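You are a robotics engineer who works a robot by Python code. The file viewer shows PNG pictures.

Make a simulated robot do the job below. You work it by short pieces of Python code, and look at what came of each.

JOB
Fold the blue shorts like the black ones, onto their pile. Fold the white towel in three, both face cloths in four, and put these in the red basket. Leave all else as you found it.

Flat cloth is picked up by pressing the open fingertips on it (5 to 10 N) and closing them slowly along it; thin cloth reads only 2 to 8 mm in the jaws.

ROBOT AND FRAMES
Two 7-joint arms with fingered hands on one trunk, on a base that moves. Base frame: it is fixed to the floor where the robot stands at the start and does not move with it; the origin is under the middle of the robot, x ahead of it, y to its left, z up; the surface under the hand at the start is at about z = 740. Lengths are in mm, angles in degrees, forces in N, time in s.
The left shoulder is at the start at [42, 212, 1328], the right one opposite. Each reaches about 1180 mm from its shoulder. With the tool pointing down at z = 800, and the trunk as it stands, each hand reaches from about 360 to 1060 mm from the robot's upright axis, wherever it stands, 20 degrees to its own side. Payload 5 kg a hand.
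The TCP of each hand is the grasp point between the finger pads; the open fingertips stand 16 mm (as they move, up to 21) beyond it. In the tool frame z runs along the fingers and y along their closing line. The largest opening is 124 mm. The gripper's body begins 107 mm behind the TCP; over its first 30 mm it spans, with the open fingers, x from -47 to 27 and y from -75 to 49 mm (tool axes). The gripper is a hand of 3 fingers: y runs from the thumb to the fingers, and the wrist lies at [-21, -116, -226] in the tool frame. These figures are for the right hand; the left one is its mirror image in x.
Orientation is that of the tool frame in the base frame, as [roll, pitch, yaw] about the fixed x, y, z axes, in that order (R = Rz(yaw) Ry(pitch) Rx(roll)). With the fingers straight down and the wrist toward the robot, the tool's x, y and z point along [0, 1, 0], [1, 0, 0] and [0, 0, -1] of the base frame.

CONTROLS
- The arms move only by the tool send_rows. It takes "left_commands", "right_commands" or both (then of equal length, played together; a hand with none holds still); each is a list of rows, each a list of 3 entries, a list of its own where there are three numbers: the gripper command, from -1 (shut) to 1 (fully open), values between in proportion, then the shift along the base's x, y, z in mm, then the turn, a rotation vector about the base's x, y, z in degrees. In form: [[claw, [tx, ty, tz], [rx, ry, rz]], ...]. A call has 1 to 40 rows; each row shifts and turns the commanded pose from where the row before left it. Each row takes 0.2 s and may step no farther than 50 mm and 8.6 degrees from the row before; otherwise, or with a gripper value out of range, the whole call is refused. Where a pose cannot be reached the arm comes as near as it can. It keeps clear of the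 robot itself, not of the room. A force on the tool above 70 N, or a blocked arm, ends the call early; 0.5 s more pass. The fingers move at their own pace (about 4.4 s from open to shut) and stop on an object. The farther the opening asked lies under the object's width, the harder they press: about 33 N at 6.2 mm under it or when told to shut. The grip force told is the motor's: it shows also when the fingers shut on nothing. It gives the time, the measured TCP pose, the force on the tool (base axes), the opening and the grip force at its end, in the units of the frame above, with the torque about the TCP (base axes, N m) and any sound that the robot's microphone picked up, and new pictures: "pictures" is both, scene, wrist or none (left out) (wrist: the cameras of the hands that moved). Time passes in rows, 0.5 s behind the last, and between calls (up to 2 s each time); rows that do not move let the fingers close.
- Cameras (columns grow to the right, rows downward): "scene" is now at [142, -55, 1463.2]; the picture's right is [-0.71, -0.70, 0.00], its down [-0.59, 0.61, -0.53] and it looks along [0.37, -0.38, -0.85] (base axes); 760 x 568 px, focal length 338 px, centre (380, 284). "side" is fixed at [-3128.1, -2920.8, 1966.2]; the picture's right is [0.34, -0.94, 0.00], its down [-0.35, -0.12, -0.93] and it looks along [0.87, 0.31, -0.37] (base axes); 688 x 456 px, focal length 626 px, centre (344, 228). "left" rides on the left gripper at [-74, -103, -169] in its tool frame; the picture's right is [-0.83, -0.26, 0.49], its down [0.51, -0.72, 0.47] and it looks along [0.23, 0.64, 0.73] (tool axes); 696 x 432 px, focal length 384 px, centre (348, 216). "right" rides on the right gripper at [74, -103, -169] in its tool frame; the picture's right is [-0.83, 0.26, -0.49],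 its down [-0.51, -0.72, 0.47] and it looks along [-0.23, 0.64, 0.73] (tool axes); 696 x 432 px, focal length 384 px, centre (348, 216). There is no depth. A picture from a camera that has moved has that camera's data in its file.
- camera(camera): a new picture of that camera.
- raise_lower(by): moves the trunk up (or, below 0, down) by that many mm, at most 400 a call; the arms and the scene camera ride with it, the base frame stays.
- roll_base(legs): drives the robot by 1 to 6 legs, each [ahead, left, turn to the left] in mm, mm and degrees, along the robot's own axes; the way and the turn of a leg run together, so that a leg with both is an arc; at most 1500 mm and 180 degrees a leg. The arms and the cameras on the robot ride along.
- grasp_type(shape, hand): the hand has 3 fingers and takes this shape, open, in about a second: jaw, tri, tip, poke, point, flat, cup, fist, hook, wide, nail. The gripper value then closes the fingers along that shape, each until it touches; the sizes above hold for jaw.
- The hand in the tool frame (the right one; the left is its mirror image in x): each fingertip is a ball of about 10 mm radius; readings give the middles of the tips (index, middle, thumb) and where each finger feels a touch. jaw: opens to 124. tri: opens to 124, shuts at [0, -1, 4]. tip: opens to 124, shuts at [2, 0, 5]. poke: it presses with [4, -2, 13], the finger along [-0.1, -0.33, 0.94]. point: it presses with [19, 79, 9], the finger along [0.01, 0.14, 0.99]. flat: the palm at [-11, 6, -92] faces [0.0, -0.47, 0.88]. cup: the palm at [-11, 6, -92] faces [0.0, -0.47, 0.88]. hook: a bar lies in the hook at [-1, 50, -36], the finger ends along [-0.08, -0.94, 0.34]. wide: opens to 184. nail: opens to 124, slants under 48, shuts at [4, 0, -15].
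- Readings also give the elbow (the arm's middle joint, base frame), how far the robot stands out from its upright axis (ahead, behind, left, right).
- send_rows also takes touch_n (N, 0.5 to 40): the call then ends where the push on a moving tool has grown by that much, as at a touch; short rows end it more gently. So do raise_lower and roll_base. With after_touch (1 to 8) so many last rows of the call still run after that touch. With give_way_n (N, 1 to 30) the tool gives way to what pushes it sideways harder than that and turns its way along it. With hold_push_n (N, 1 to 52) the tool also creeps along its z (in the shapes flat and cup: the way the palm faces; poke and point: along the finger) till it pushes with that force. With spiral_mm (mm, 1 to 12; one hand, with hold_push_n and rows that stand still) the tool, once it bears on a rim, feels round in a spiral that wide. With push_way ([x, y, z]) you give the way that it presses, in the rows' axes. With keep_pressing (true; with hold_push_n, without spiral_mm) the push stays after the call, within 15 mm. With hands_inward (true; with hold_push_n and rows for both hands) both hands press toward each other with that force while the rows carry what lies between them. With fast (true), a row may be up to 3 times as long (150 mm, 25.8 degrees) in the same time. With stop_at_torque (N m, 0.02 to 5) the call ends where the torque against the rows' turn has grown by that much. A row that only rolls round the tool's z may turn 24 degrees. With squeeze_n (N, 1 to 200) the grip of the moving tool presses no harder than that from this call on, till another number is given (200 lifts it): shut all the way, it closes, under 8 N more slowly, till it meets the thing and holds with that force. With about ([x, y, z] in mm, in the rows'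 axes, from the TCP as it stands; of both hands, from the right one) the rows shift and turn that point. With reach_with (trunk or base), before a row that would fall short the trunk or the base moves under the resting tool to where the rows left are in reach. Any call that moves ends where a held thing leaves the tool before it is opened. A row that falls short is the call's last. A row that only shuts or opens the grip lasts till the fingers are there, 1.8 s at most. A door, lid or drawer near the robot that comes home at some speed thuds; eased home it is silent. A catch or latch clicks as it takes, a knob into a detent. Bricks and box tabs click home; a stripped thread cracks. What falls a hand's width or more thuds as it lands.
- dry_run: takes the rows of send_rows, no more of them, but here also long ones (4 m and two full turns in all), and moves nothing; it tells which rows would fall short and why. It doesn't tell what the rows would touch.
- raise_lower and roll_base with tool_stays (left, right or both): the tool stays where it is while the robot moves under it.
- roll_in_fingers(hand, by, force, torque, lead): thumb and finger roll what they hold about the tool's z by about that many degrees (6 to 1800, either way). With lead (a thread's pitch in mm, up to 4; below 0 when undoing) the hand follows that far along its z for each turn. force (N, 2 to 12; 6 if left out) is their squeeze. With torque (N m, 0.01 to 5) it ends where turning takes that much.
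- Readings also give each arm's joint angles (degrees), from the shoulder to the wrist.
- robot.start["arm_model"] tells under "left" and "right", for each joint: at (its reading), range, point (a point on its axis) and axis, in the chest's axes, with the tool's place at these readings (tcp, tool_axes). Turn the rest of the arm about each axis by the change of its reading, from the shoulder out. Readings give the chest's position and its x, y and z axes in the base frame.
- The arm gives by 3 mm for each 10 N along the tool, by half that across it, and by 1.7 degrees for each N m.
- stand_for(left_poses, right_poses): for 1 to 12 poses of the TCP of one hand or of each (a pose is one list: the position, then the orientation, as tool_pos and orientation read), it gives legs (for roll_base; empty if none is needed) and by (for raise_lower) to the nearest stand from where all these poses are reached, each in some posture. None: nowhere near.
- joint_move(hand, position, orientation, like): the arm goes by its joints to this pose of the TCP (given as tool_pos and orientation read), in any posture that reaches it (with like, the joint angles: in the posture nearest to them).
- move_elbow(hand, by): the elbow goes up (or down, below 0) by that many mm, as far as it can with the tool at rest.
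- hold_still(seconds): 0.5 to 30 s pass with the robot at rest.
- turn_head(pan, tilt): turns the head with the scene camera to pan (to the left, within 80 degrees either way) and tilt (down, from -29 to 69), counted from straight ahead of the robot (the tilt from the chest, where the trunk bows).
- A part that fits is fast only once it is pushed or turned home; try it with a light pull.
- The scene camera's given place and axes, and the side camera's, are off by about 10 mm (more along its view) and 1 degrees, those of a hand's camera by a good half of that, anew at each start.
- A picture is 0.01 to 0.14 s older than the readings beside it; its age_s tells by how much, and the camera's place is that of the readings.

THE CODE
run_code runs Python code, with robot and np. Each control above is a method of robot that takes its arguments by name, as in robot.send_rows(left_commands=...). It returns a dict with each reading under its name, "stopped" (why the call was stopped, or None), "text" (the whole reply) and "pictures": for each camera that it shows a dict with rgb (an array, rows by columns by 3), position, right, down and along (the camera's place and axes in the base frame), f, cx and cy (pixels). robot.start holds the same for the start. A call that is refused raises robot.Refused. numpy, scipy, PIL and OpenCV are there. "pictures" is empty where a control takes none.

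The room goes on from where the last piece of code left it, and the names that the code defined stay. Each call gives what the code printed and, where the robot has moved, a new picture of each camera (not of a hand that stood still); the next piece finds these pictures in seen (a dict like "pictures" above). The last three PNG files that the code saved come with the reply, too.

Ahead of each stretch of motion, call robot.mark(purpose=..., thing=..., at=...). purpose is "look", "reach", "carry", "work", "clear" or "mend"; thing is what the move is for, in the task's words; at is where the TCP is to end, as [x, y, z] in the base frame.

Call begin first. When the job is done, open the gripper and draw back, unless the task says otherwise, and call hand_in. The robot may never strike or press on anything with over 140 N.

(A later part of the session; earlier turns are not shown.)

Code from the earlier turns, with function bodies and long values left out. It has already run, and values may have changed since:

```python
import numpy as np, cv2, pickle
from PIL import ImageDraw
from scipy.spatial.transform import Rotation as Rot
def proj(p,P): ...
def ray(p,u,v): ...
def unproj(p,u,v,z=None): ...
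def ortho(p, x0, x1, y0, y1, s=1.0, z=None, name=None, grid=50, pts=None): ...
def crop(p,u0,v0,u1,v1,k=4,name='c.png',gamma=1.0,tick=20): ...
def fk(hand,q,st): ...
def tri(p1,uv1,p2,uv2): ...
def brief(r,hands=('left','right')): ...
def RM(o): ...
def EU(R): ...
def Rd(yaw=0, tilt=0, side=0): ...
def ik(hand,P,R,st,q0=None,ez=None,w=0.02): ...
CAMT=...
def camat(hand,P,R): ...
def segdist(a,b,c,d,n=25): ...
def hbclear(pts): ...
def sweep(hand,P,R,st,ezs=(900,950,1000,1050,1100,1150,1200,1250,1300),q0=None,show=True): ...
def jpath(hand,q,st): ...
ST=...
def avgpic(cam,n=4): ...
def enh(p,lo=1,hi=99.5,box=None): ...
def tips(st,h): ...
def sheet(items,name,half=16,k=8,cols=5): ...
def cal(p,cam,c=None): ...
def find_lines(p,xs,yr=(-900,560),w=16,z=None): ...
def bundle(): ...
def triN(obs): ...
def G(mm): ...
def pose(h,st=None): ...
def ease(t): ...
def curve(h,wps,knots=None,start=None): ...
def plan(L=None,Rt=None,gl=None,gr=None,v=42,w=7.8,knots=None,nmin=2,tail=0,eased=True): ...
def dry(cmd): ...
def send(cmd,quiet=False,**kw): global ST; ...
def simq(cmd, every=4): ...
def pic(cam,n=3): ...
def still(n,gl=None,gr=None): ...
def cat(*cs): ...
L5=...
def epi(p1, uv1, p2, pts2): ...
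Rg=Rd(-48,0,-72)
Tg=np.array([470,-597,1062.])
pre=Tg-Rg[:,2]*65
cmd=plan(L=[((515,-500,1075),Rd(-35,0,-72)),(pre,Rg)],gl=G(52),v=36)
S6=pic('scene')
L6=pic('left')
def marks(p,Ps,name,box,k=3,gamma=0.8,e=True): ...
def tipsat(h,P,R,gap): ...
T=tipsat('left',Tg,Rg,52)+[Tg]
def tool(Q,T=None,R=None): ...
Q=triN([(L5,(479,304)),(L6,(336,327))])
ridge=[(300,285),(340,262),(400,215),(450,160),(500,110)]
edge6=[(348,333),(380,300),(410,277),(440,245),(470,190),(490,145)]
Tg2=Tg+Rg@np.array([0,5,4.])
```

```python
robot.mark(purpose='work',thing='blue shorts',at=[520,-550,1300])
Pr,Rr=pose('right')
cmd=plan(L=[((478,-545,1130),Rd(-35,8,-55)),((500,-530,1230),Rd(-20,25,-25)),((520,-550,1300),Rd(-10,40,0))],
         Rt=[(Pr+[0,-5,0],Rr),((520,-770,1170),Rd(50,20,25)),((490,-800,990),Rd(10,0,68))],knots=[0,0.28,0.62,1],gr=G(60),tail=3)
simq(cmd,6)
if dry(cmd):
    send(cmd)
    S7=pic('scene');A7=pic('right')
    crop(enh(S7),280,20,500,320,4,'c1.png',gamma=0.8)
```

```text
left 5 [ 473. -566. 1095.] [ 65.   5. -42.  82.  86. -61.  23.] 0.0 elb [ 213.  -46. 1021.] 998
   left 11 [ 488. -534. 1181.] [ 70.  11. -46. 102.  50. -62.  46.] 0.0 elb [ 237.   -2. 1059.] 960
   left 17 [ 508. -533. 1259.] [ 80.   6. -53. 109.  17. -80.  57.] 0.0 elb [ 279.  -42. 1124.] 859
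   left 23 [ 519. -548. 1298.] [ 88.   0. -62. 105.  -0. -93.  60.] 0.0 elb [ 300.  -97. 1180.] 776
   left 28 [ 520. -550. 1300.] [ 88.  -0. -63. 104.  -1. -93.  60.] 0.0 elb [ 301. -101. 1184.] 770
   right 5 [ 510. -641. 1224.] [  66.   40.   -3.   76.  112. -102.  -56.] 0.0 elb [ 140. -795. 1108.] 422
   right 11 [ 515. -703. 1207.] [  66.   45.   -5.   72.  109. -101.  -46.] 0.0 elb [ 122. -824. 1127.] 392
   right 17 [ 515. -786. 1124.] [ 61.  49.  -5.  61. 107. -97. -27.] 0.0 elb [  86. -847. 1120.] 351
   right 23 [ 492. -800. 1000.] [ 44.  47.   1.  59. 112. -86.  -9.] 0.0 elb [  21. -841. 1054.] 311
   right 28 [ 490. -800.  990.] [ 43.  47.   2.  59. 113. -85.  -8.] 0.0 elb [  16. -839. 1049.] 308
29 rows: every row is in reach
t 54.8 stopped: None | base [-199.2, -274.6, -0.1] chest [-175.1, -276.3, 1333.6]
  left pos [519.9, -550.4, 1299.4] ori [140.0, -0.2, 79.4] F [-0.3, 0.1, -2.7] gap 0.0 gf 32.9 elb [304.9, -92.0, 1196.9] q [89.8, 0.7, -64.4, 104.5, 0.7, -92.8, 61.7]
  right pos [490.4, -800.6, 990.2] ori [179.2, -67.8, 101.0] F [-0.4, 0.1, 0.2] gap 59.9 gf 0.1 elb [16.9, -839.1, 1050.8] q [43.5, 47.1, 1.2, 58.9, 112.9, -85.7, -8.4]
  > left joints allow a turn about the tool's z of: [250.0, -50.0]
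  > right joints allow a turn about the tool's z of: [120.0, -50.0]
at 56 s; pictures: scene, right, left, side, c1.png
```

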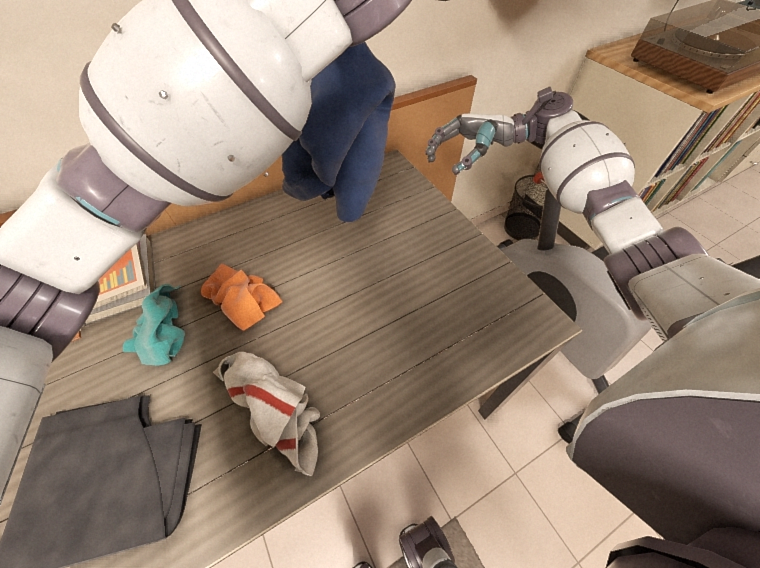

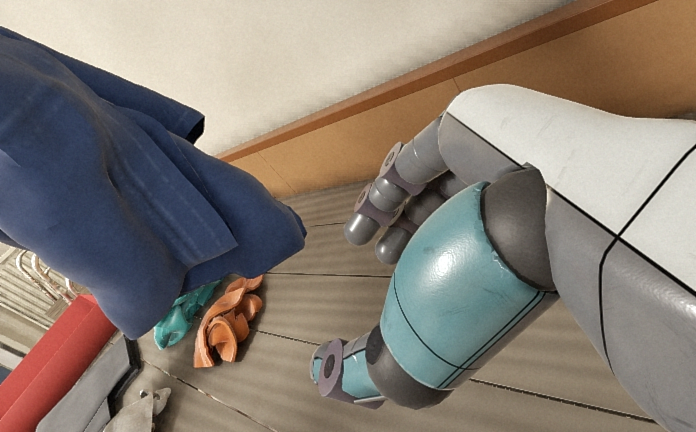

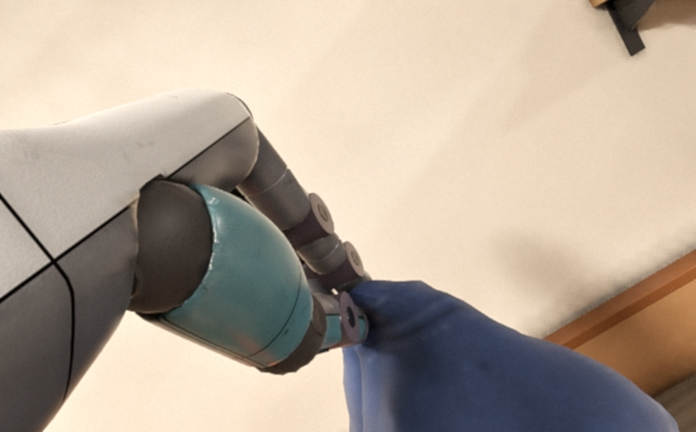

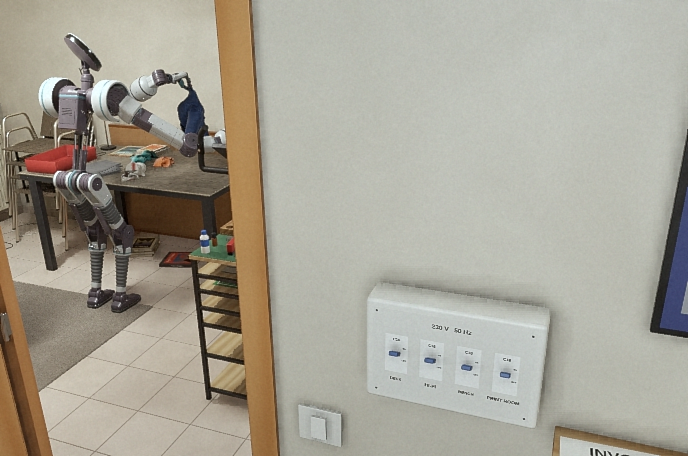

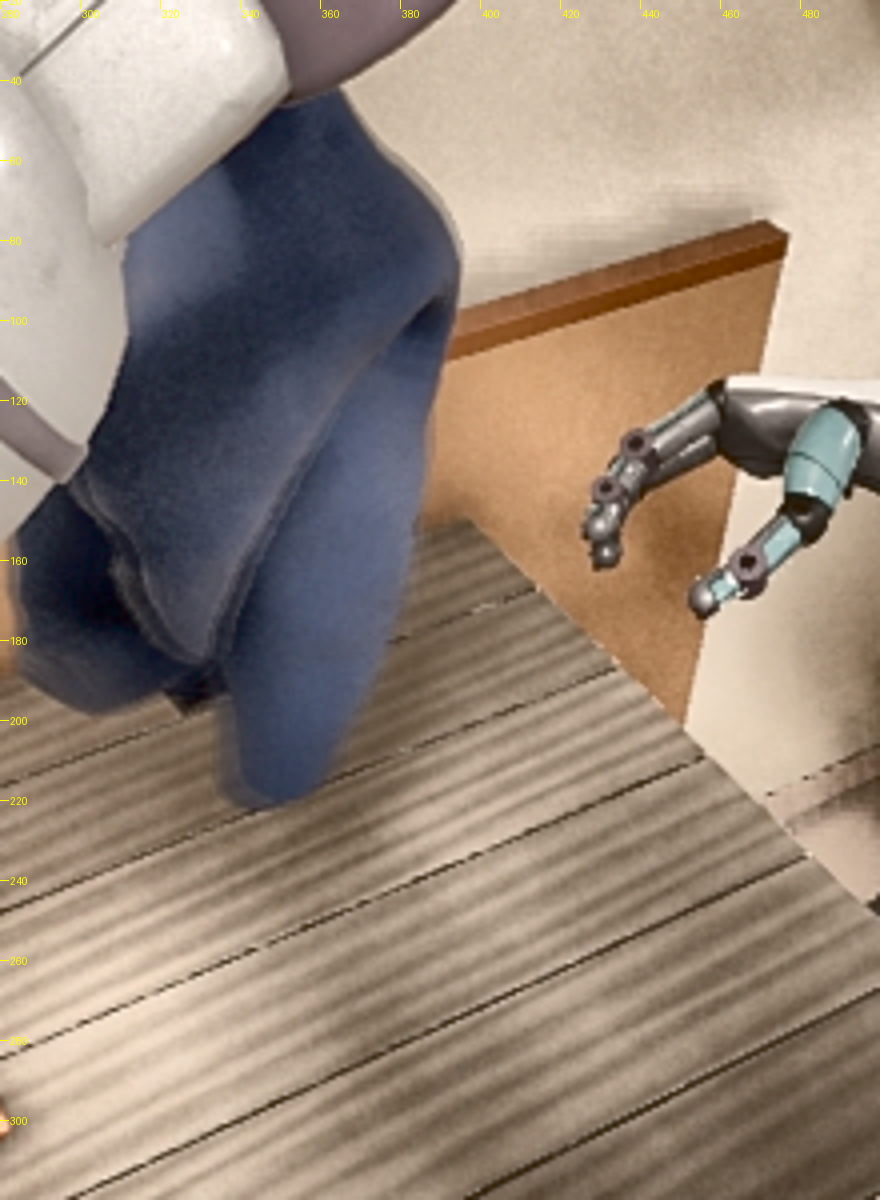

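```python
crop(enh(A7),0,20,340,380,3,'c1.png',gamma=0.7)
crop(seen['side'],165,65,230,160,9,'c2.png',gamma=0.6,tick=10)
for uv in [(237,246),(187,268)]:
    d=ray(A7,*uv)
    for t in (330,360,390,420,450):
        Q=A7['position']+d*t;print(uv,t,Q.round(),round(np.linalg.norm(Q-pose('left')[0])),proj(S7,Q)[0].round())
```

```text
(237, 246) 330 [ 520. -657. 1004.] 314 [386. 167.]
(237, 246) 360 [ 530. -631.  993.] 317 [374. 172.]
(237, 246) 390 [ 540. -605.  983.] 322 [362. 177.]
(237, 246) 420 [ 551. -579.  972.] 330 [350. 183.]
(237, 246) 450 [ 561. -553.  961.] 340 [338. 188.]
(187, 268) 330 [ 486. -640. 1020.] 295 [388. 171.]
(187, 268) 360 [ 493. -613. 1011.] 296 [375. 177.]
(187, 268) 390 [ 500. -585. 1002.] 300 [362. 183.]
(187, 268) 420 [ 507. -557.  993.] 307 [349. 189.]
(187, 268) 450 [ 515. -530.  984.] 316 [337. 195.]
at 56 s; pictures: c1.png, c2.png
```

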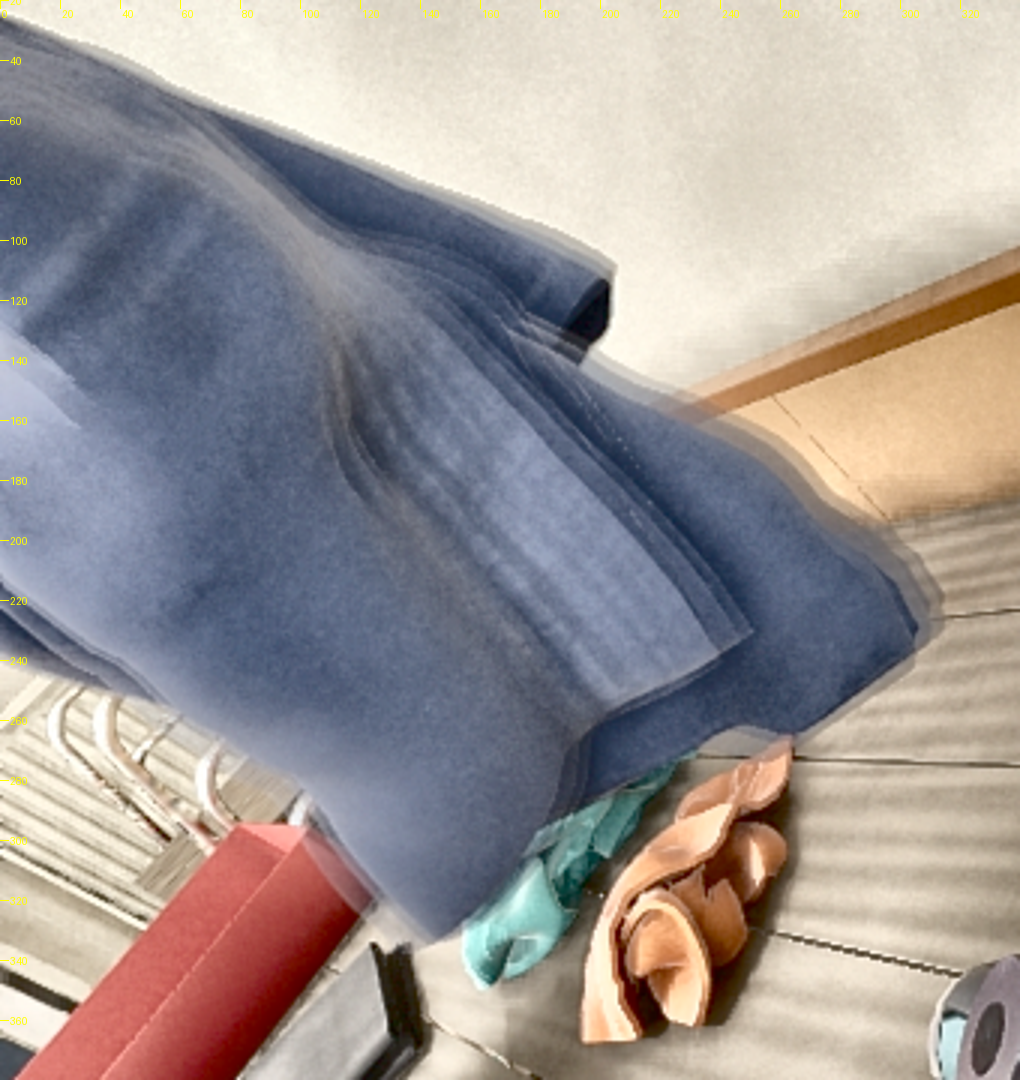

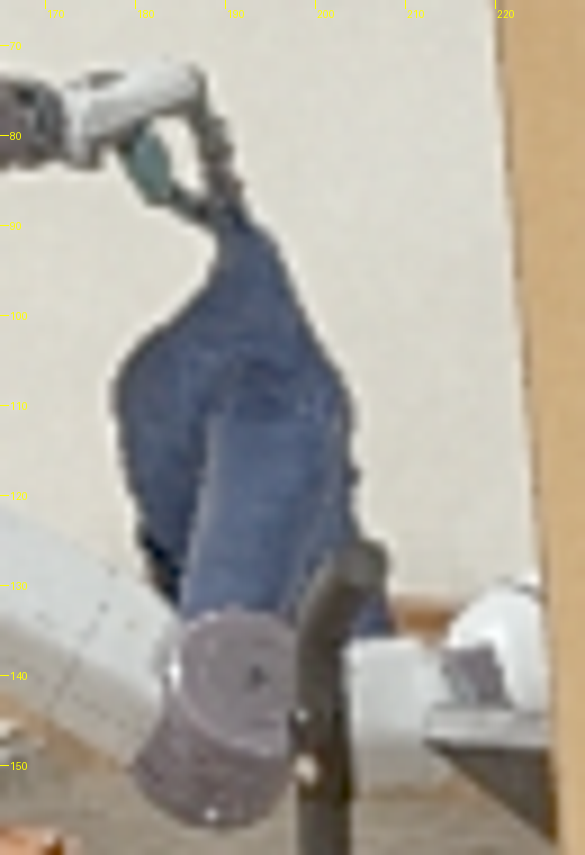

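```python
def camclear(h,q,st=None):
    t,Rt,pts=fk(h,q,st or ST);c=t+Rt@CAMT[h][0]
    w=pts[5];e=pts[4];ax=(e-w)/np.linalg.norm(e-w)
    s=(c-w)@ax;rad=np.linalg.norm(c-w-ax*s)
    prof=np.interp(s,[-50,0,60,100,150,220,260],[0,55,45,70,82,75,45])
    return round(rad-prof)
print(camclear('right',[65.6,40,-3.2,76.6,112.2,-102.1,-56]),camclear('right',ST['right_joint angles']),camclear('left',ST['left_joint angles']))
def simq(cmd,every=4):
    for a,rows in cmd.items():
        h=a.split('_')[0];P,R=pose(h);q=np.array(ST[h+'_joint angles'])
        for i,r_ in enumerate(rows):
            P=P+r_[1];R=Rot.from_rotvec(r_[2],degrees=True).as_matrix()@R
            q,e,an,pts=ik(h,P,R,ST,q0=q,w=0.05)
            if i%every==every-1 or i==len(rows)-1: print('  ',h,i,P.round(),q.round(),round(e,1),'elb',pts[3].round(),'hb',round(hbclear(pts)),'cam',camclear(h,q))
for yaw,tilt in ((-70,30),(-85,20)):
    simq(plan(L=[((520,-520,1310),Rd(yaw,tilt))]),50)
for yaw in (20,35):
    simq(plan(Rt=[((510,-610,1030),Rd(yaw,0,70))]),50)
A7=pic('right',1);S7=pic('scene',1)
crop(enh(A7),0,20,340,380,2,'c1.png',gamma=0.7)
```

```text
-24 57 87
   left 10 [ 520. -520. 1310.] [ 92.  15. -53.  94.  75. -55.  -1.] 0.0 elb [ 302.   29. 1219.] hb 999 cam 67
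   left 13 [ 520. -520. 1310.] [ 95.   8. -49.  81.  89. -71. -21.] 0.0 elb [ 315.  -25. 1243.] hb 999 cam 57
   right 6 [ 510. -610. 1030.] [ 45.  40.  -6.  76. 110. -81.   4.] 0.0 elb [  43. -794. 1017.] hb 362 cam 58
   right 6 [ 510. -610. 1030.] [ 55.  37. -11.  62. 111. -97.  -5.] 0.0 elb [ 108. -771. 1045.] hb 421 cam 56
at 58 s; pictures: c1.png
```

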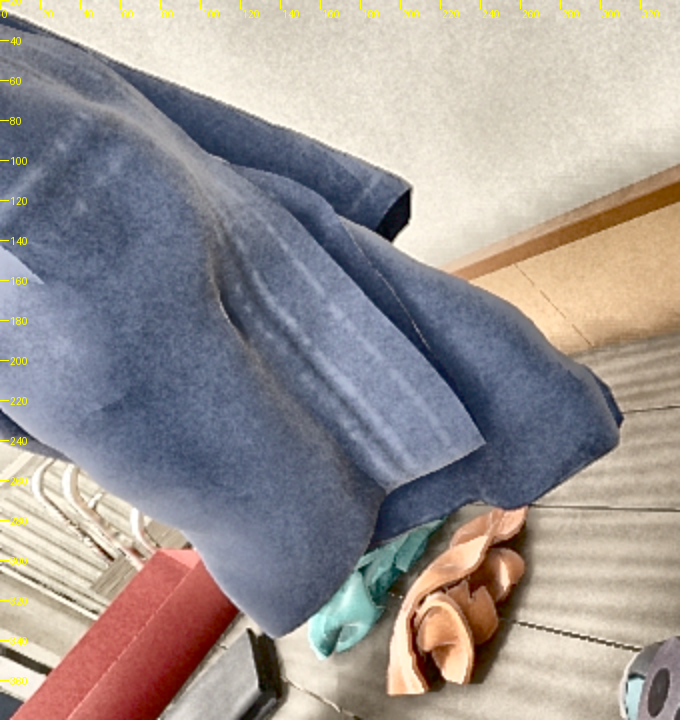

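```python
robot.mark(purpose='reach',thing='blue shorts',at=[510,-760,1025])
cmd=plan(L=[((520,-530,1310),Rd(-75,28))],Rt=[((510,-760,1025),Rd(22,0,70))],gr=G(54),w=5.5,tail=6)
send(cmd)
def snap(*cams):
    return [cal(robot.camera(camera=c)['pictures'][c],c) for c in cams]
S8,A8=snap('scene','right')
crop(enh(S8),290,20,470,260,4,'c1.png',gamma=0.7);crop(enh(A8),60,20,400,400,2,'c2.png',gamma=0.7)
```

```text
t 63.1 stopped: None | base [-199.2, -274.6, -0.1] chest [-175.5, -276.2, 1334.0]
  left pos [520.0, -530.0, 1310.5] ori [152.0, 0.5, 15.4] F [0.0, 0.1, -2.6] gap 0.0 gf 32.8 elb [307.0, 17.0, 1235.8] q [93.6, 13.5, -54.6, 89.6, 81.8, -56.5, -6.9]
  right pos [509.5, -760.0, 1024.8] ori [-180.0, -70.2, 112.0] F [-0.5, 0.2, 0.1] gap 53.3 gf 0.1 elb [84.1, -816.9, 1076.0] q [55.3, 43.8, -5.5, 51.2, 111.9, -96.9, -9.5]
  > left joints allow a turn about the tool's z of: [150.0, -180.0]
  > right joints allow a turn about the tool's z of: [110.0, -40.0]
at 64 s; pictures: scene, right, left, side, c1.png, c2.png
```

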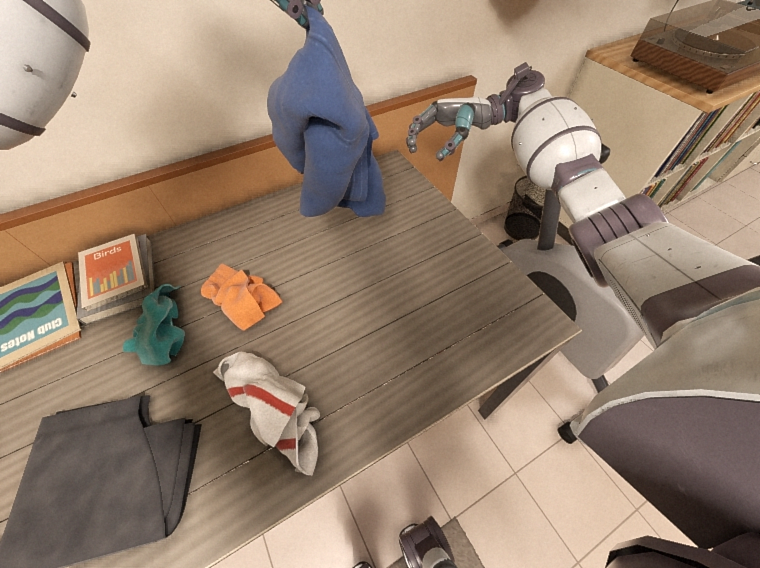

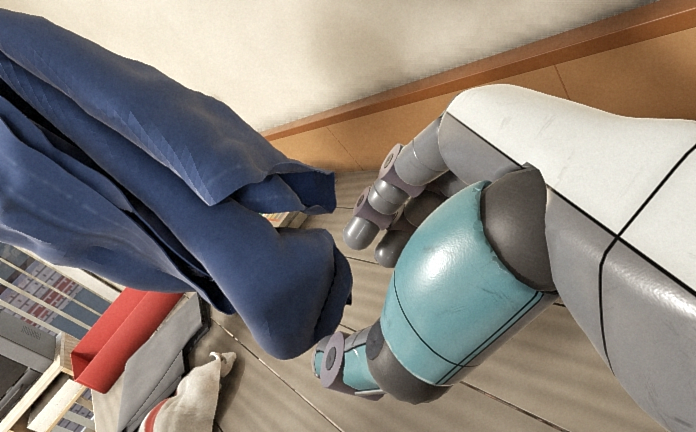

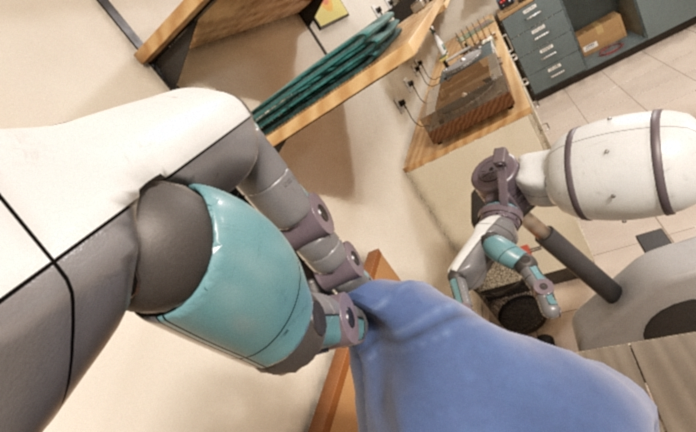

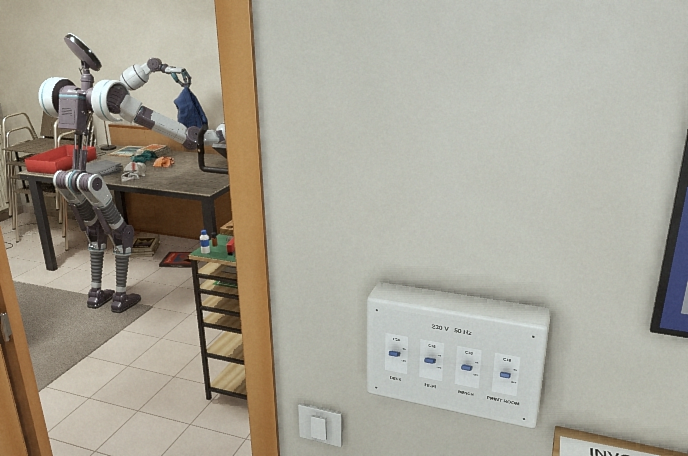

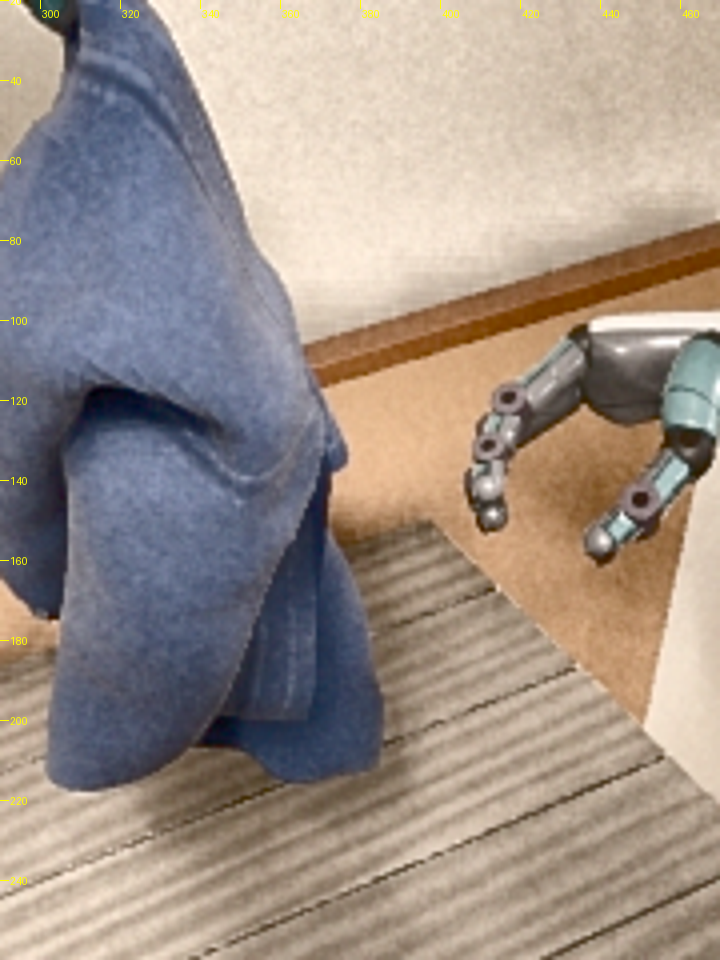

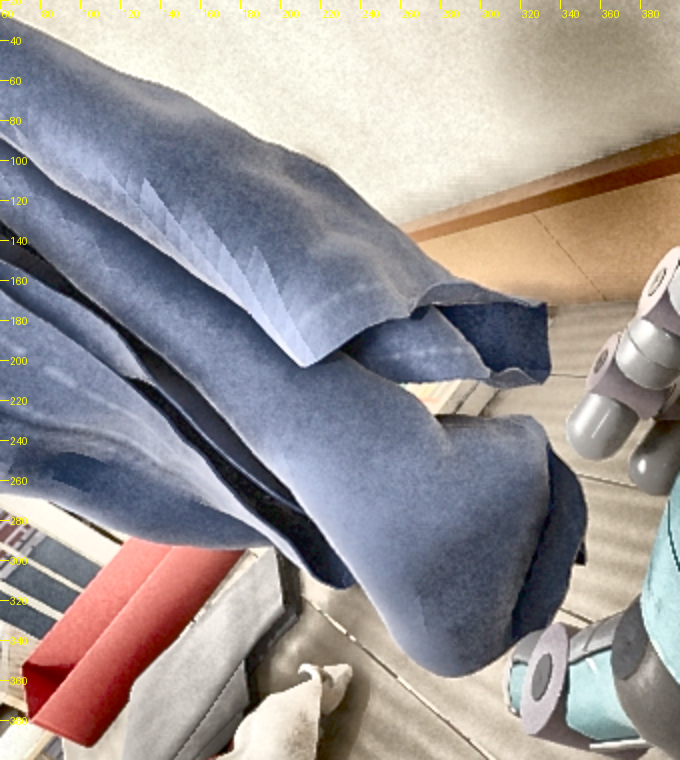

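```python
print('corner',triN([(S8,(366.5,199.5)),(A8,(231,313))]))
e8=[(231,313),(215,305),(170,255),(125,210),(100,195),(60,165)]
for uv in [(368,185),(369,165),(370,150)]: print('edge',epi(S8,uv,A8,e8))
S8b,A8b=snap('scene','right');S8c,A8c=snap('scene','right')
sheet([(S8,(366.5,199.5),'a'),(S8b,(366.5,199.5),'b'),(S8c,(366.5,199.5),'c'),(A8,(231,313),'a'),(A8b,(231,313),'b'),(A8c,(231,313),'c')],'c1.png',half=30,k=5,cols=3)
```

```text
corner (array([ 463.4, -573.4,  992.2]), [[-0.7, -0.9], [0.2, 2.5]])
edge (array([ 464.6, -580.6, 1023.6]), np.float64(0.2), array([208., 297.]))
edge (array([ 471.9, -588.7, 1063.2]), np.float64(0.2), array([179., 265.]))
edge (array([ 476.2, -594.4, 1091.6]), np.float64(0.5), array([155., 240.]))
at 64 s; pictures: c1.png
```

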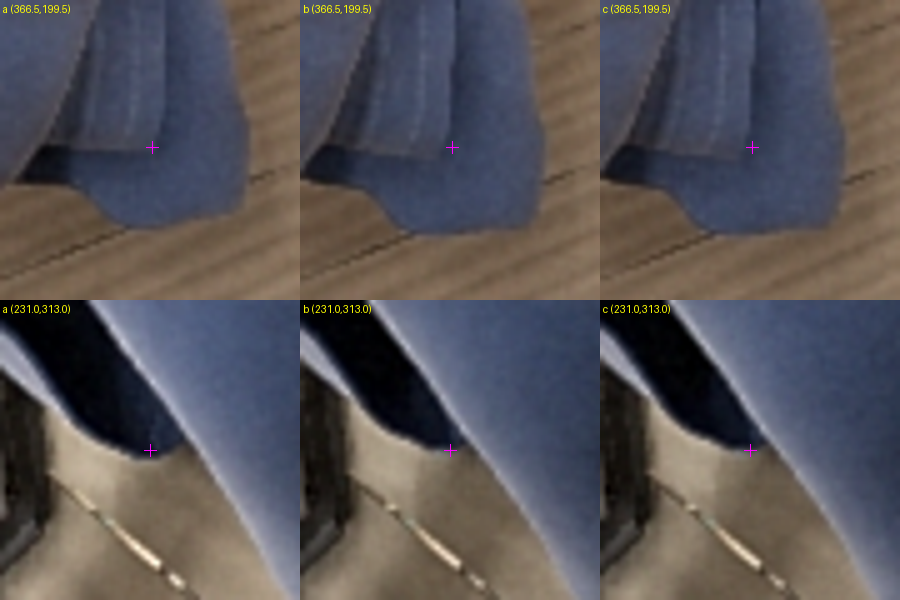

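```python
print(A8b['position'].round(),S8b['position'].round())
print('corner',triN([(S8b,(365,202)),(A8b,(230,312))]))
print('leg tip',triN([(S8b,(383,214)),(A8b,(283,357))]))
def atz(p,pts,z):
    return [unproj(p,*uv,z).round().tolist() for uv in pts]
def silh(p,poly,z,ref):
    # point on the silhouette polyline whose ray passes nearest to ref at height z
    best=None;poly=np.array(poly,float)
    for a,b in zip(poly[:-1],poly[1:]):
        for s in np.linspace(0,1,30):
            uv=a+(b-a)*s;Q=unproj(p,*uv,z);e=np.linalg.norm(Q[:2]-ref)
            if best is None or e<best[0]:best=(e,Q)
    return best
legA=[(262,348),(235,310),(205,268),(160,215),(110,170),(60,135)]
legS=[(384,212),(384,195),(378,168),(372,150),(372,138)]
for z in (960,990,1015,1040):
    print(z,'S',atz(S8b,legS,z));print('   A',atz(A8b,legA,z))
print('flap',atz(S8b,[(365,202),(350,201),(340,199)],993))
```

```text
[ 460. -923. 1151.] [ -31. -317. 1467.]
corner (array([ 462.6, -568. ,  990.1]), [[-1.1, -1.5], [0.3, 4.1]])
leg tip (array([ 457. , -608.9,  940. ]), [[-1.0, -1.1], [0.2, 3.7]])
960 S [[439.0, -603.0, 960.0], [486.0, -632.0, 960.0], [579.0, -671.0, 960.0], [651.0, -696.0, 960.0], [698.0, -723.0, 960.0]]
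   A [[456.0, -599.0, 960.0], [471.0, -502.0, 960.0], [500.0, -320.0, 960.0], [588.0, 349.0, 960.0], [2972.0, 21659.0, 960.0], [264.0, -2795.0, 960.0]]
990 S [[411.0, -586.0, 990.0], [456.0, -613.0, 990.0], [542.0, -650.0, 990.0], [610.0, -673.0, 990.0], [655.0, -699.0, 990.0]]
   A [[456.0, -650.0, 990.0], [469.0, -568.0, 990.0], [494.0, -415.0, 990.0], [568.0, 149.0, 990.0], [2577.0, 18110.0, 990.0], [295.0, -2501.0, 990.0]]
1015 S [[388.0, -572.0, 1015.0], [430.0, -598.0, 1015.0], [512.0, -632.0, 1015.0], [577.0, -655.0, 1015.0], [619.0, -679.0, 1015.0]]
   A [[457.0, -692.0, 1015.0], [468.0, -623.0, 1015.0], [488.0, -494.0, 1015.0], [551.0, -17.0, 1015.0], [2249.0, 15153.0, 1015.0], [321.0, -2256.0, 1015.0]]
1040 S [[365.0, -558.0, 1040.0], [405.0, -582.0, 1040.0], [482.0, -615.0, 1040.0], [543.0, -636.0, 1040.0], [583.0, -659.0, 1040.0]]
   A [[458.0, -734.0, 1040.0], [467.0, -678.0, 1040.0], [483.0, -573.0, 1040.0], [535.0, -184.0, 1040.0], [1920.0, 12196.0, 1040.0], [346.0, -2010.0, 1040.0]]
flap [[454.0, -566.0, 993.0], [473.0, -541.0, 993.0], [490.0, -526.0, 993.0]]
at 64 s; pictures: none, as the robot has not moved
```

```python
Rg=Rd(-22,0,72);Tg=np.array([461,-558,1014.])
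robot.mark(purpose='reach',thing='blue shorts',at=Tg.tolist())
cmd=plan(Rt=[((435,-700,1035),Rd(-5,0,72)),((412,-632,1035),Rg)],gr=G(46),v=32)
simq(cmd,50);send(cmd)
S9,A9=snap('scene','right')
T=tipsat('right',Tg,Rg,46)+[Tg]
marks(S9,T,'c1.png',(310,120,450,250),5,gamma=0.7);marks(A9,T,'c2.png',(130,130,430,432),3,gamma=0.7)
```

```text
right 7 [ 412. -632. 1035.] [  6.  36.  20. 117.  82. -45.  40.] 0.0 elb [-201. -781.  951.] hb 279 cam 88
t 65.9 stopped: None | base [-199.2, -274.6, -0.1] chest [-175.2, -276.4, 1333.8]
  right pos [411.5, -632.0, 1035.3] ori [-179.3, -72.0, 67.5] F [-0.4, 0.0, 0.2] gap 47.0 gf 0.0 elb [-199.8, -778.9, 949.0] q [6.0, 36.0, 19.8, 116.9, 81.3, -45.6, 40.6]
  > right joints allow a turn about the tool's z of: [160.0, -200.0]
at 66 s; pictures: scene, right, side, c1.png, c2.png
```

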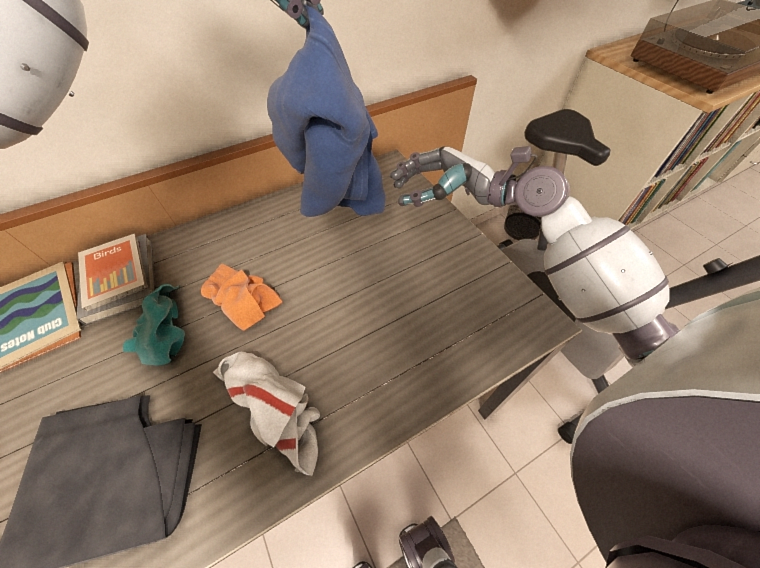

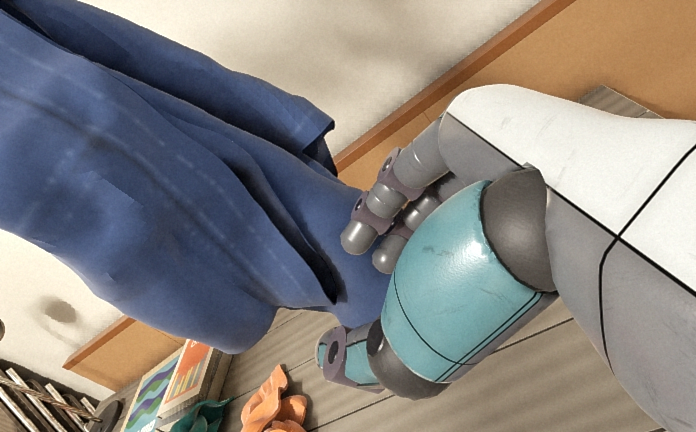

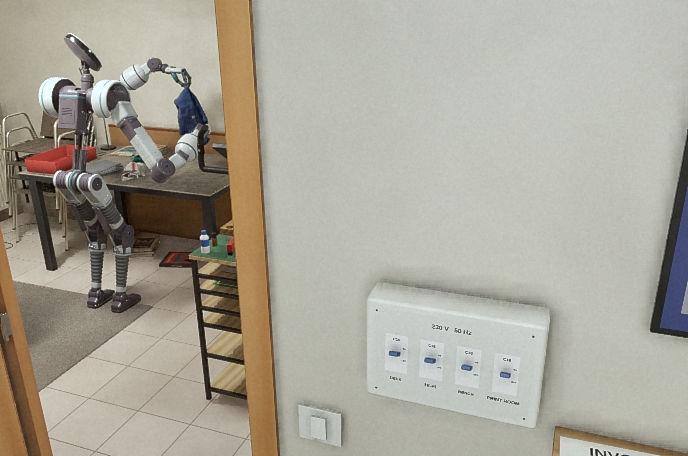

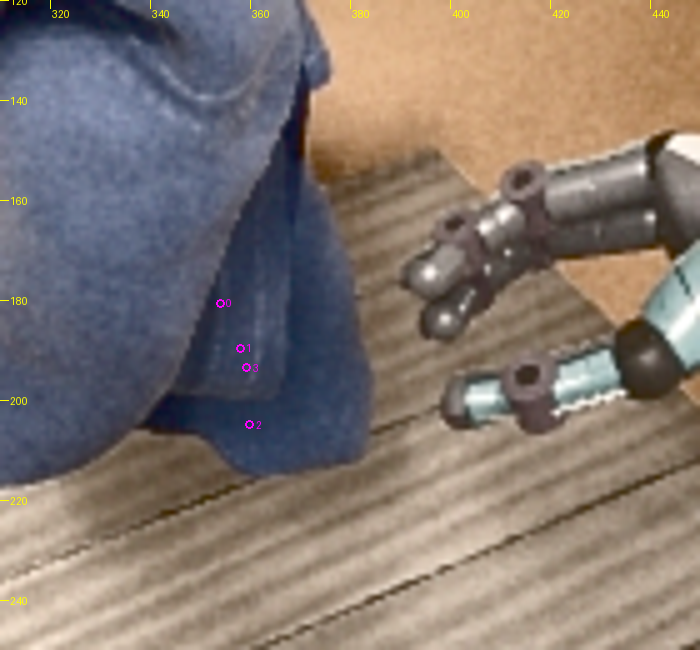

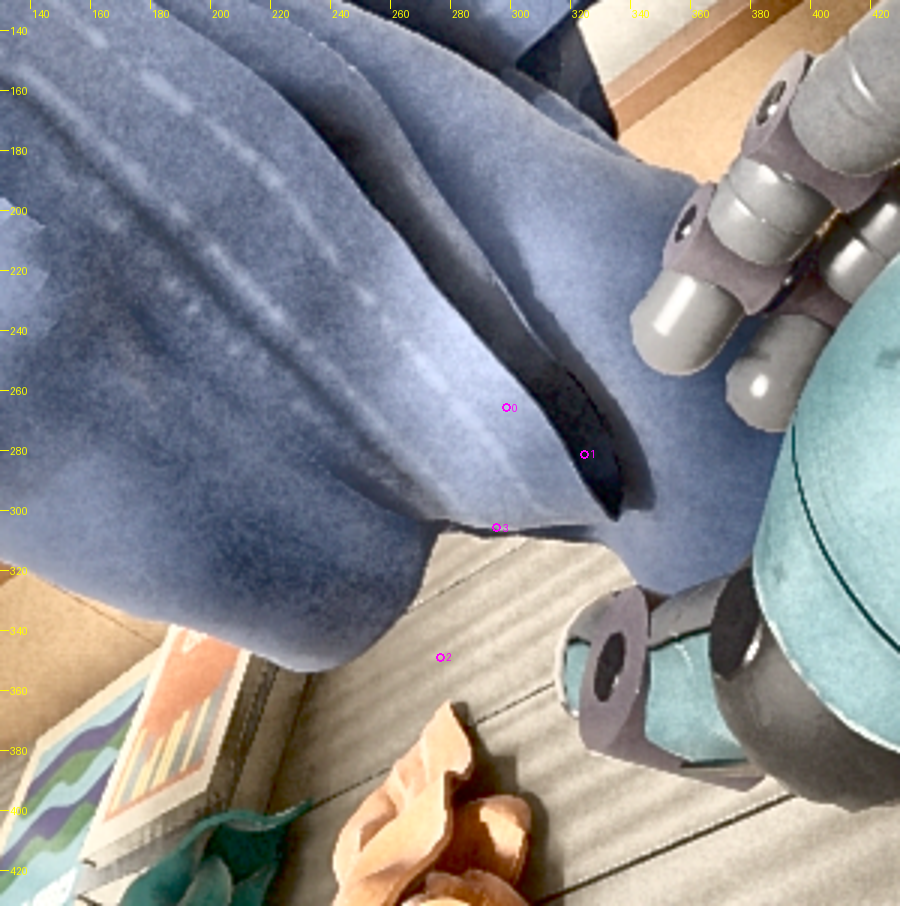

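```python
for nm,obs in (('corner',[(S9,(365.5,199.8)),(A9,(336,303))]),('band end',[(S9,(351,199.5)),(A9,(279,304))]),('inner',[(A8,(236,311)),(A9,(348,299))])):
    Q=triN(obs);print(nm,Q,tool(Q[0]))
e9=[(336,303),(322,280),(305,258),(272,222),(240,182),(215,155)]
for uv in [(367,190),(368,180),(368.5,165)]:
    e=epi(S9,uv,A9,e9);print('outer',e,tool(e[0]))
i9=[(348,299),(342,275),(325,255),(305,232),(275,193),(255,162)]
for uv in [(215,283),(195,265),(175,240)]:
    e=epi(A8,uv,A9,i9);print('inner',e,tool(e[0]))
```

```text
corner (array([ 469.7, -575.2,  986.8]), [[-0.3, -1.2], [1.3, 3.0]]) [-29.8  14.5  -3.7]
band end (array([ 467.2, -540.1, 1010.8]), [[-0.8, -3.4], [3.2, 8.5]]) [ 2.8 -1.  19. ]
inner (array([ 467.1, -587.7,  993.9]), [[1.9, 3.7], [-4.0, -3.0]]) [-26.9  16.8 -17.8]
outer (array([ 470.8, -581.1, 1006.2]), np.float64(0.2), array([327., 288.])) [-12.9  17.7 -14.5]
outer (array([ 472.7, -585.5, 1028.3]), np.float64(0.1), array([311., 266.])) [  7.1  21.1 -24.5]
outer (array([ 474.7, -589.2, 1061. ]), np.float64(0.3), array([283., 234.])) [ 37.3  24.4 -37.2]
inner (array([ 476.8, -598.3, 1033.3]), np.float64(0.1), array([320., 249.])) [  8.6  29.7 -35.9]
inner (array([ 478.7, -600.7, 1057. ]), np.float64(0.2), array([300., 225.])) [ 30.7  32.4 -44.6]
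inner (array([ 484.7, -602.6, 1082.2]), np.float64(0.0), array([277., 195.])) [ 54.8  38.7 -52. ]
at 66 s; pictures: none, as the robot has not moved
```

```python
W=lambda v:Tg+Rg@np.array(v,float)
cmd=plan(Rt=[(W([-4,-12,-58]),Rg),(W([-4,13,-52]),Rg),(W([-4,14,-3]),Rg)],v=18)
send(cmd)
S9,A9=snap('scene','right')
crop(enh(S9),310,120,450,250,5,'c1.png',gamma=0.7);crop(enh(A9),180,130,480,432,3,'c2.png',gamma=0.7)
```

```text
t 69.0 stopped: None | base [-199.2, -274.6, -0.1] chest [-175.4, -276.2, 1333.8]
  right pos [472.7, -566.7, 1011.2] ori [-180.0, -72.0, 67.9] F [-0.6, -0.5, 0.2] gap 47.0 gf 0.2 elb [-139.0, -749.1, 926.0] q [15.0, 32.4, 8.7, 113.2, 70.5, -42.8, 45.3]
  > right joints allow a turn about the tool's z of: [140.0, -200.0]
at 69 s; pictures: scene, right, side, c1.png, c2.png
```

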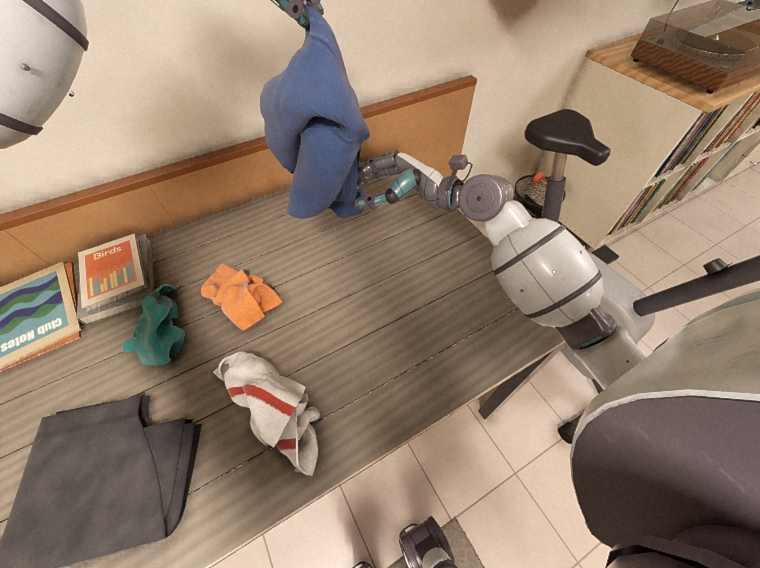

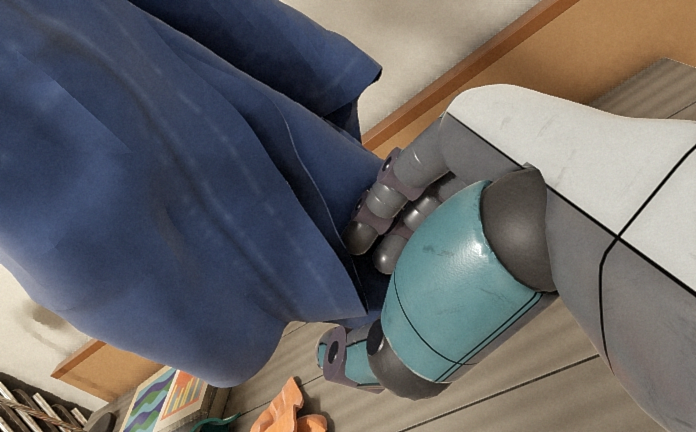

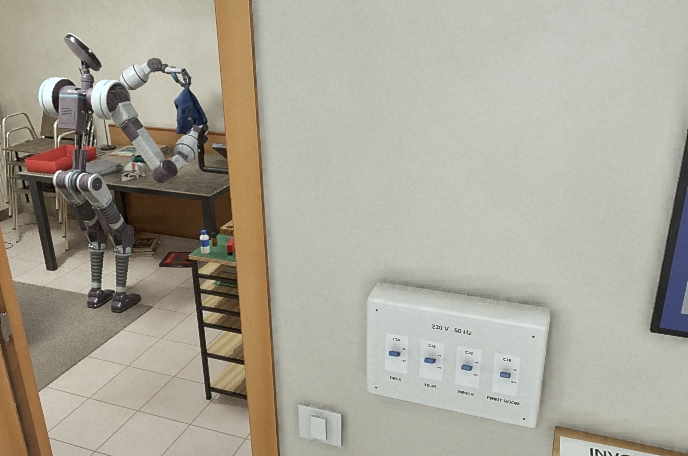

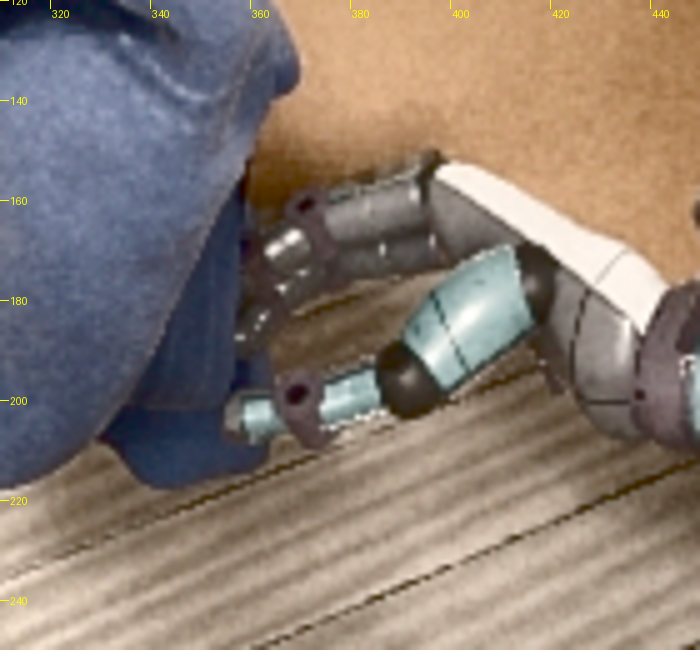

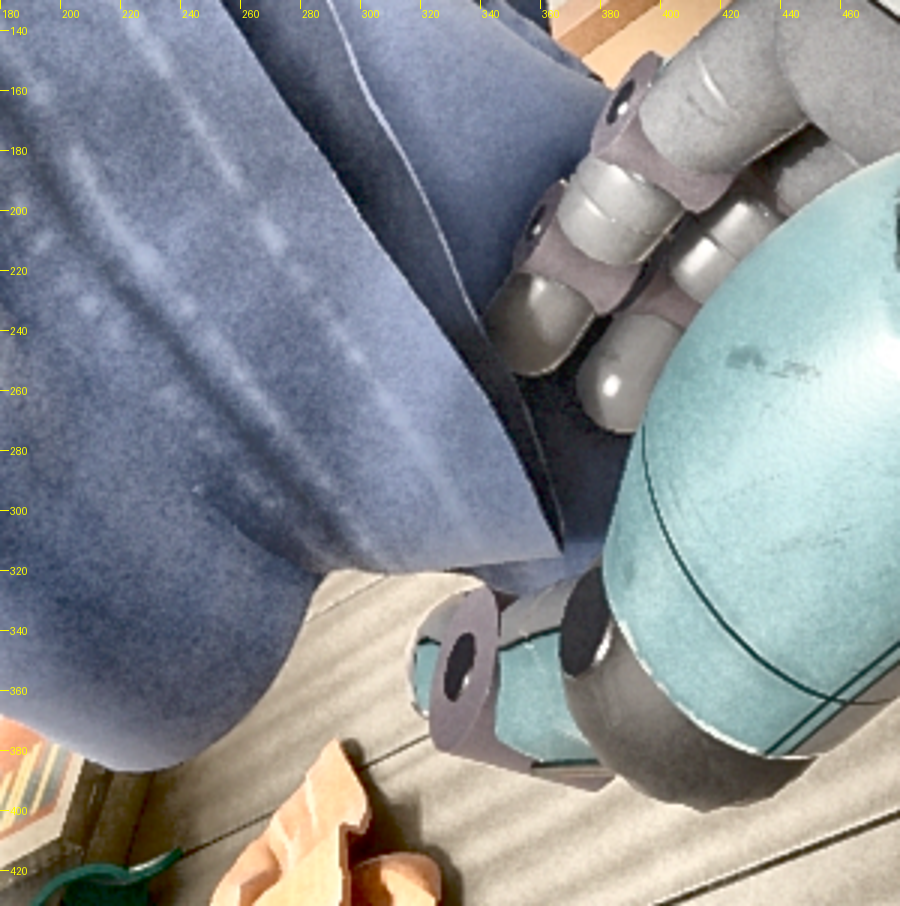

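```python
P,R=pose('right')
for nm,obs in (('corner',[(S9,(355.5,201.3)),(A9,(368,315))]),):
    Q=triN(obs);print(nm,Q,tool(Q[0],P,R))
e9=[(368,315),(358,285),(342,252),(310,210),(285,175),(255,130)]
for uv in [(356.5,192),(357,180),(357.5,165)]:
    e=epi(S9,uv,A9,e9);print('outer',e,tool(e[0],P,R))
```

```text
corner (array([ 478.1, -555.1,  985.4]), [[-0.5, -1.2], [2.1, 4.0]]) [-20.6   0.6  20.1]
outer (array([ 481.3, -561.5, 1001.9]), np.float64(0.2), array([361., 295.])) [-6.4  6.  10.5]
outer (array([ 488.4, -568.2, 1024.9]), np.float64(0.1), array([344., 257.])) [14.4 15.1  0.1]
outer (array([ 491. , -573.1, 1057. ]), np.float64(0.3), array([312., 213.])) [ 43.9  19.4 -13.2]
at 69 s; pictures: none, as the robot has not moved
```

```python
send(plan(Rt=[(P+R@np.array([5,-1,24.]),Rg)],v=14))
S9,A9=snap('scene','right')
crop(enh(S9),300,120,440,250,5,'c1.png',gamma=0.7);crop(enh(A9),200,160,450,400,3,'c2.png',gamma=0.7)
```

```text
t 71.2 stopped: None | base [-199.2, -274.6, -0.1] chest [-175.3, -276.1, 1333.8]
  right pos [481.4, -543.3, 1009.1] ori [180.0, -72.0, 68.0] F [-0.6, 0.0, 0.7] gap 47.0 gf 0.1 elb [-128.1, -736.0, 917.8] q [16.5, 30.8, 6.5, 113.5, 66.7, -42.8, 47.5]
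  > right joints allow a turn about the tool's z of: [140.0, -200.0]
at 72 s; pictures: scene, right, side, c1.png, c2.png
```

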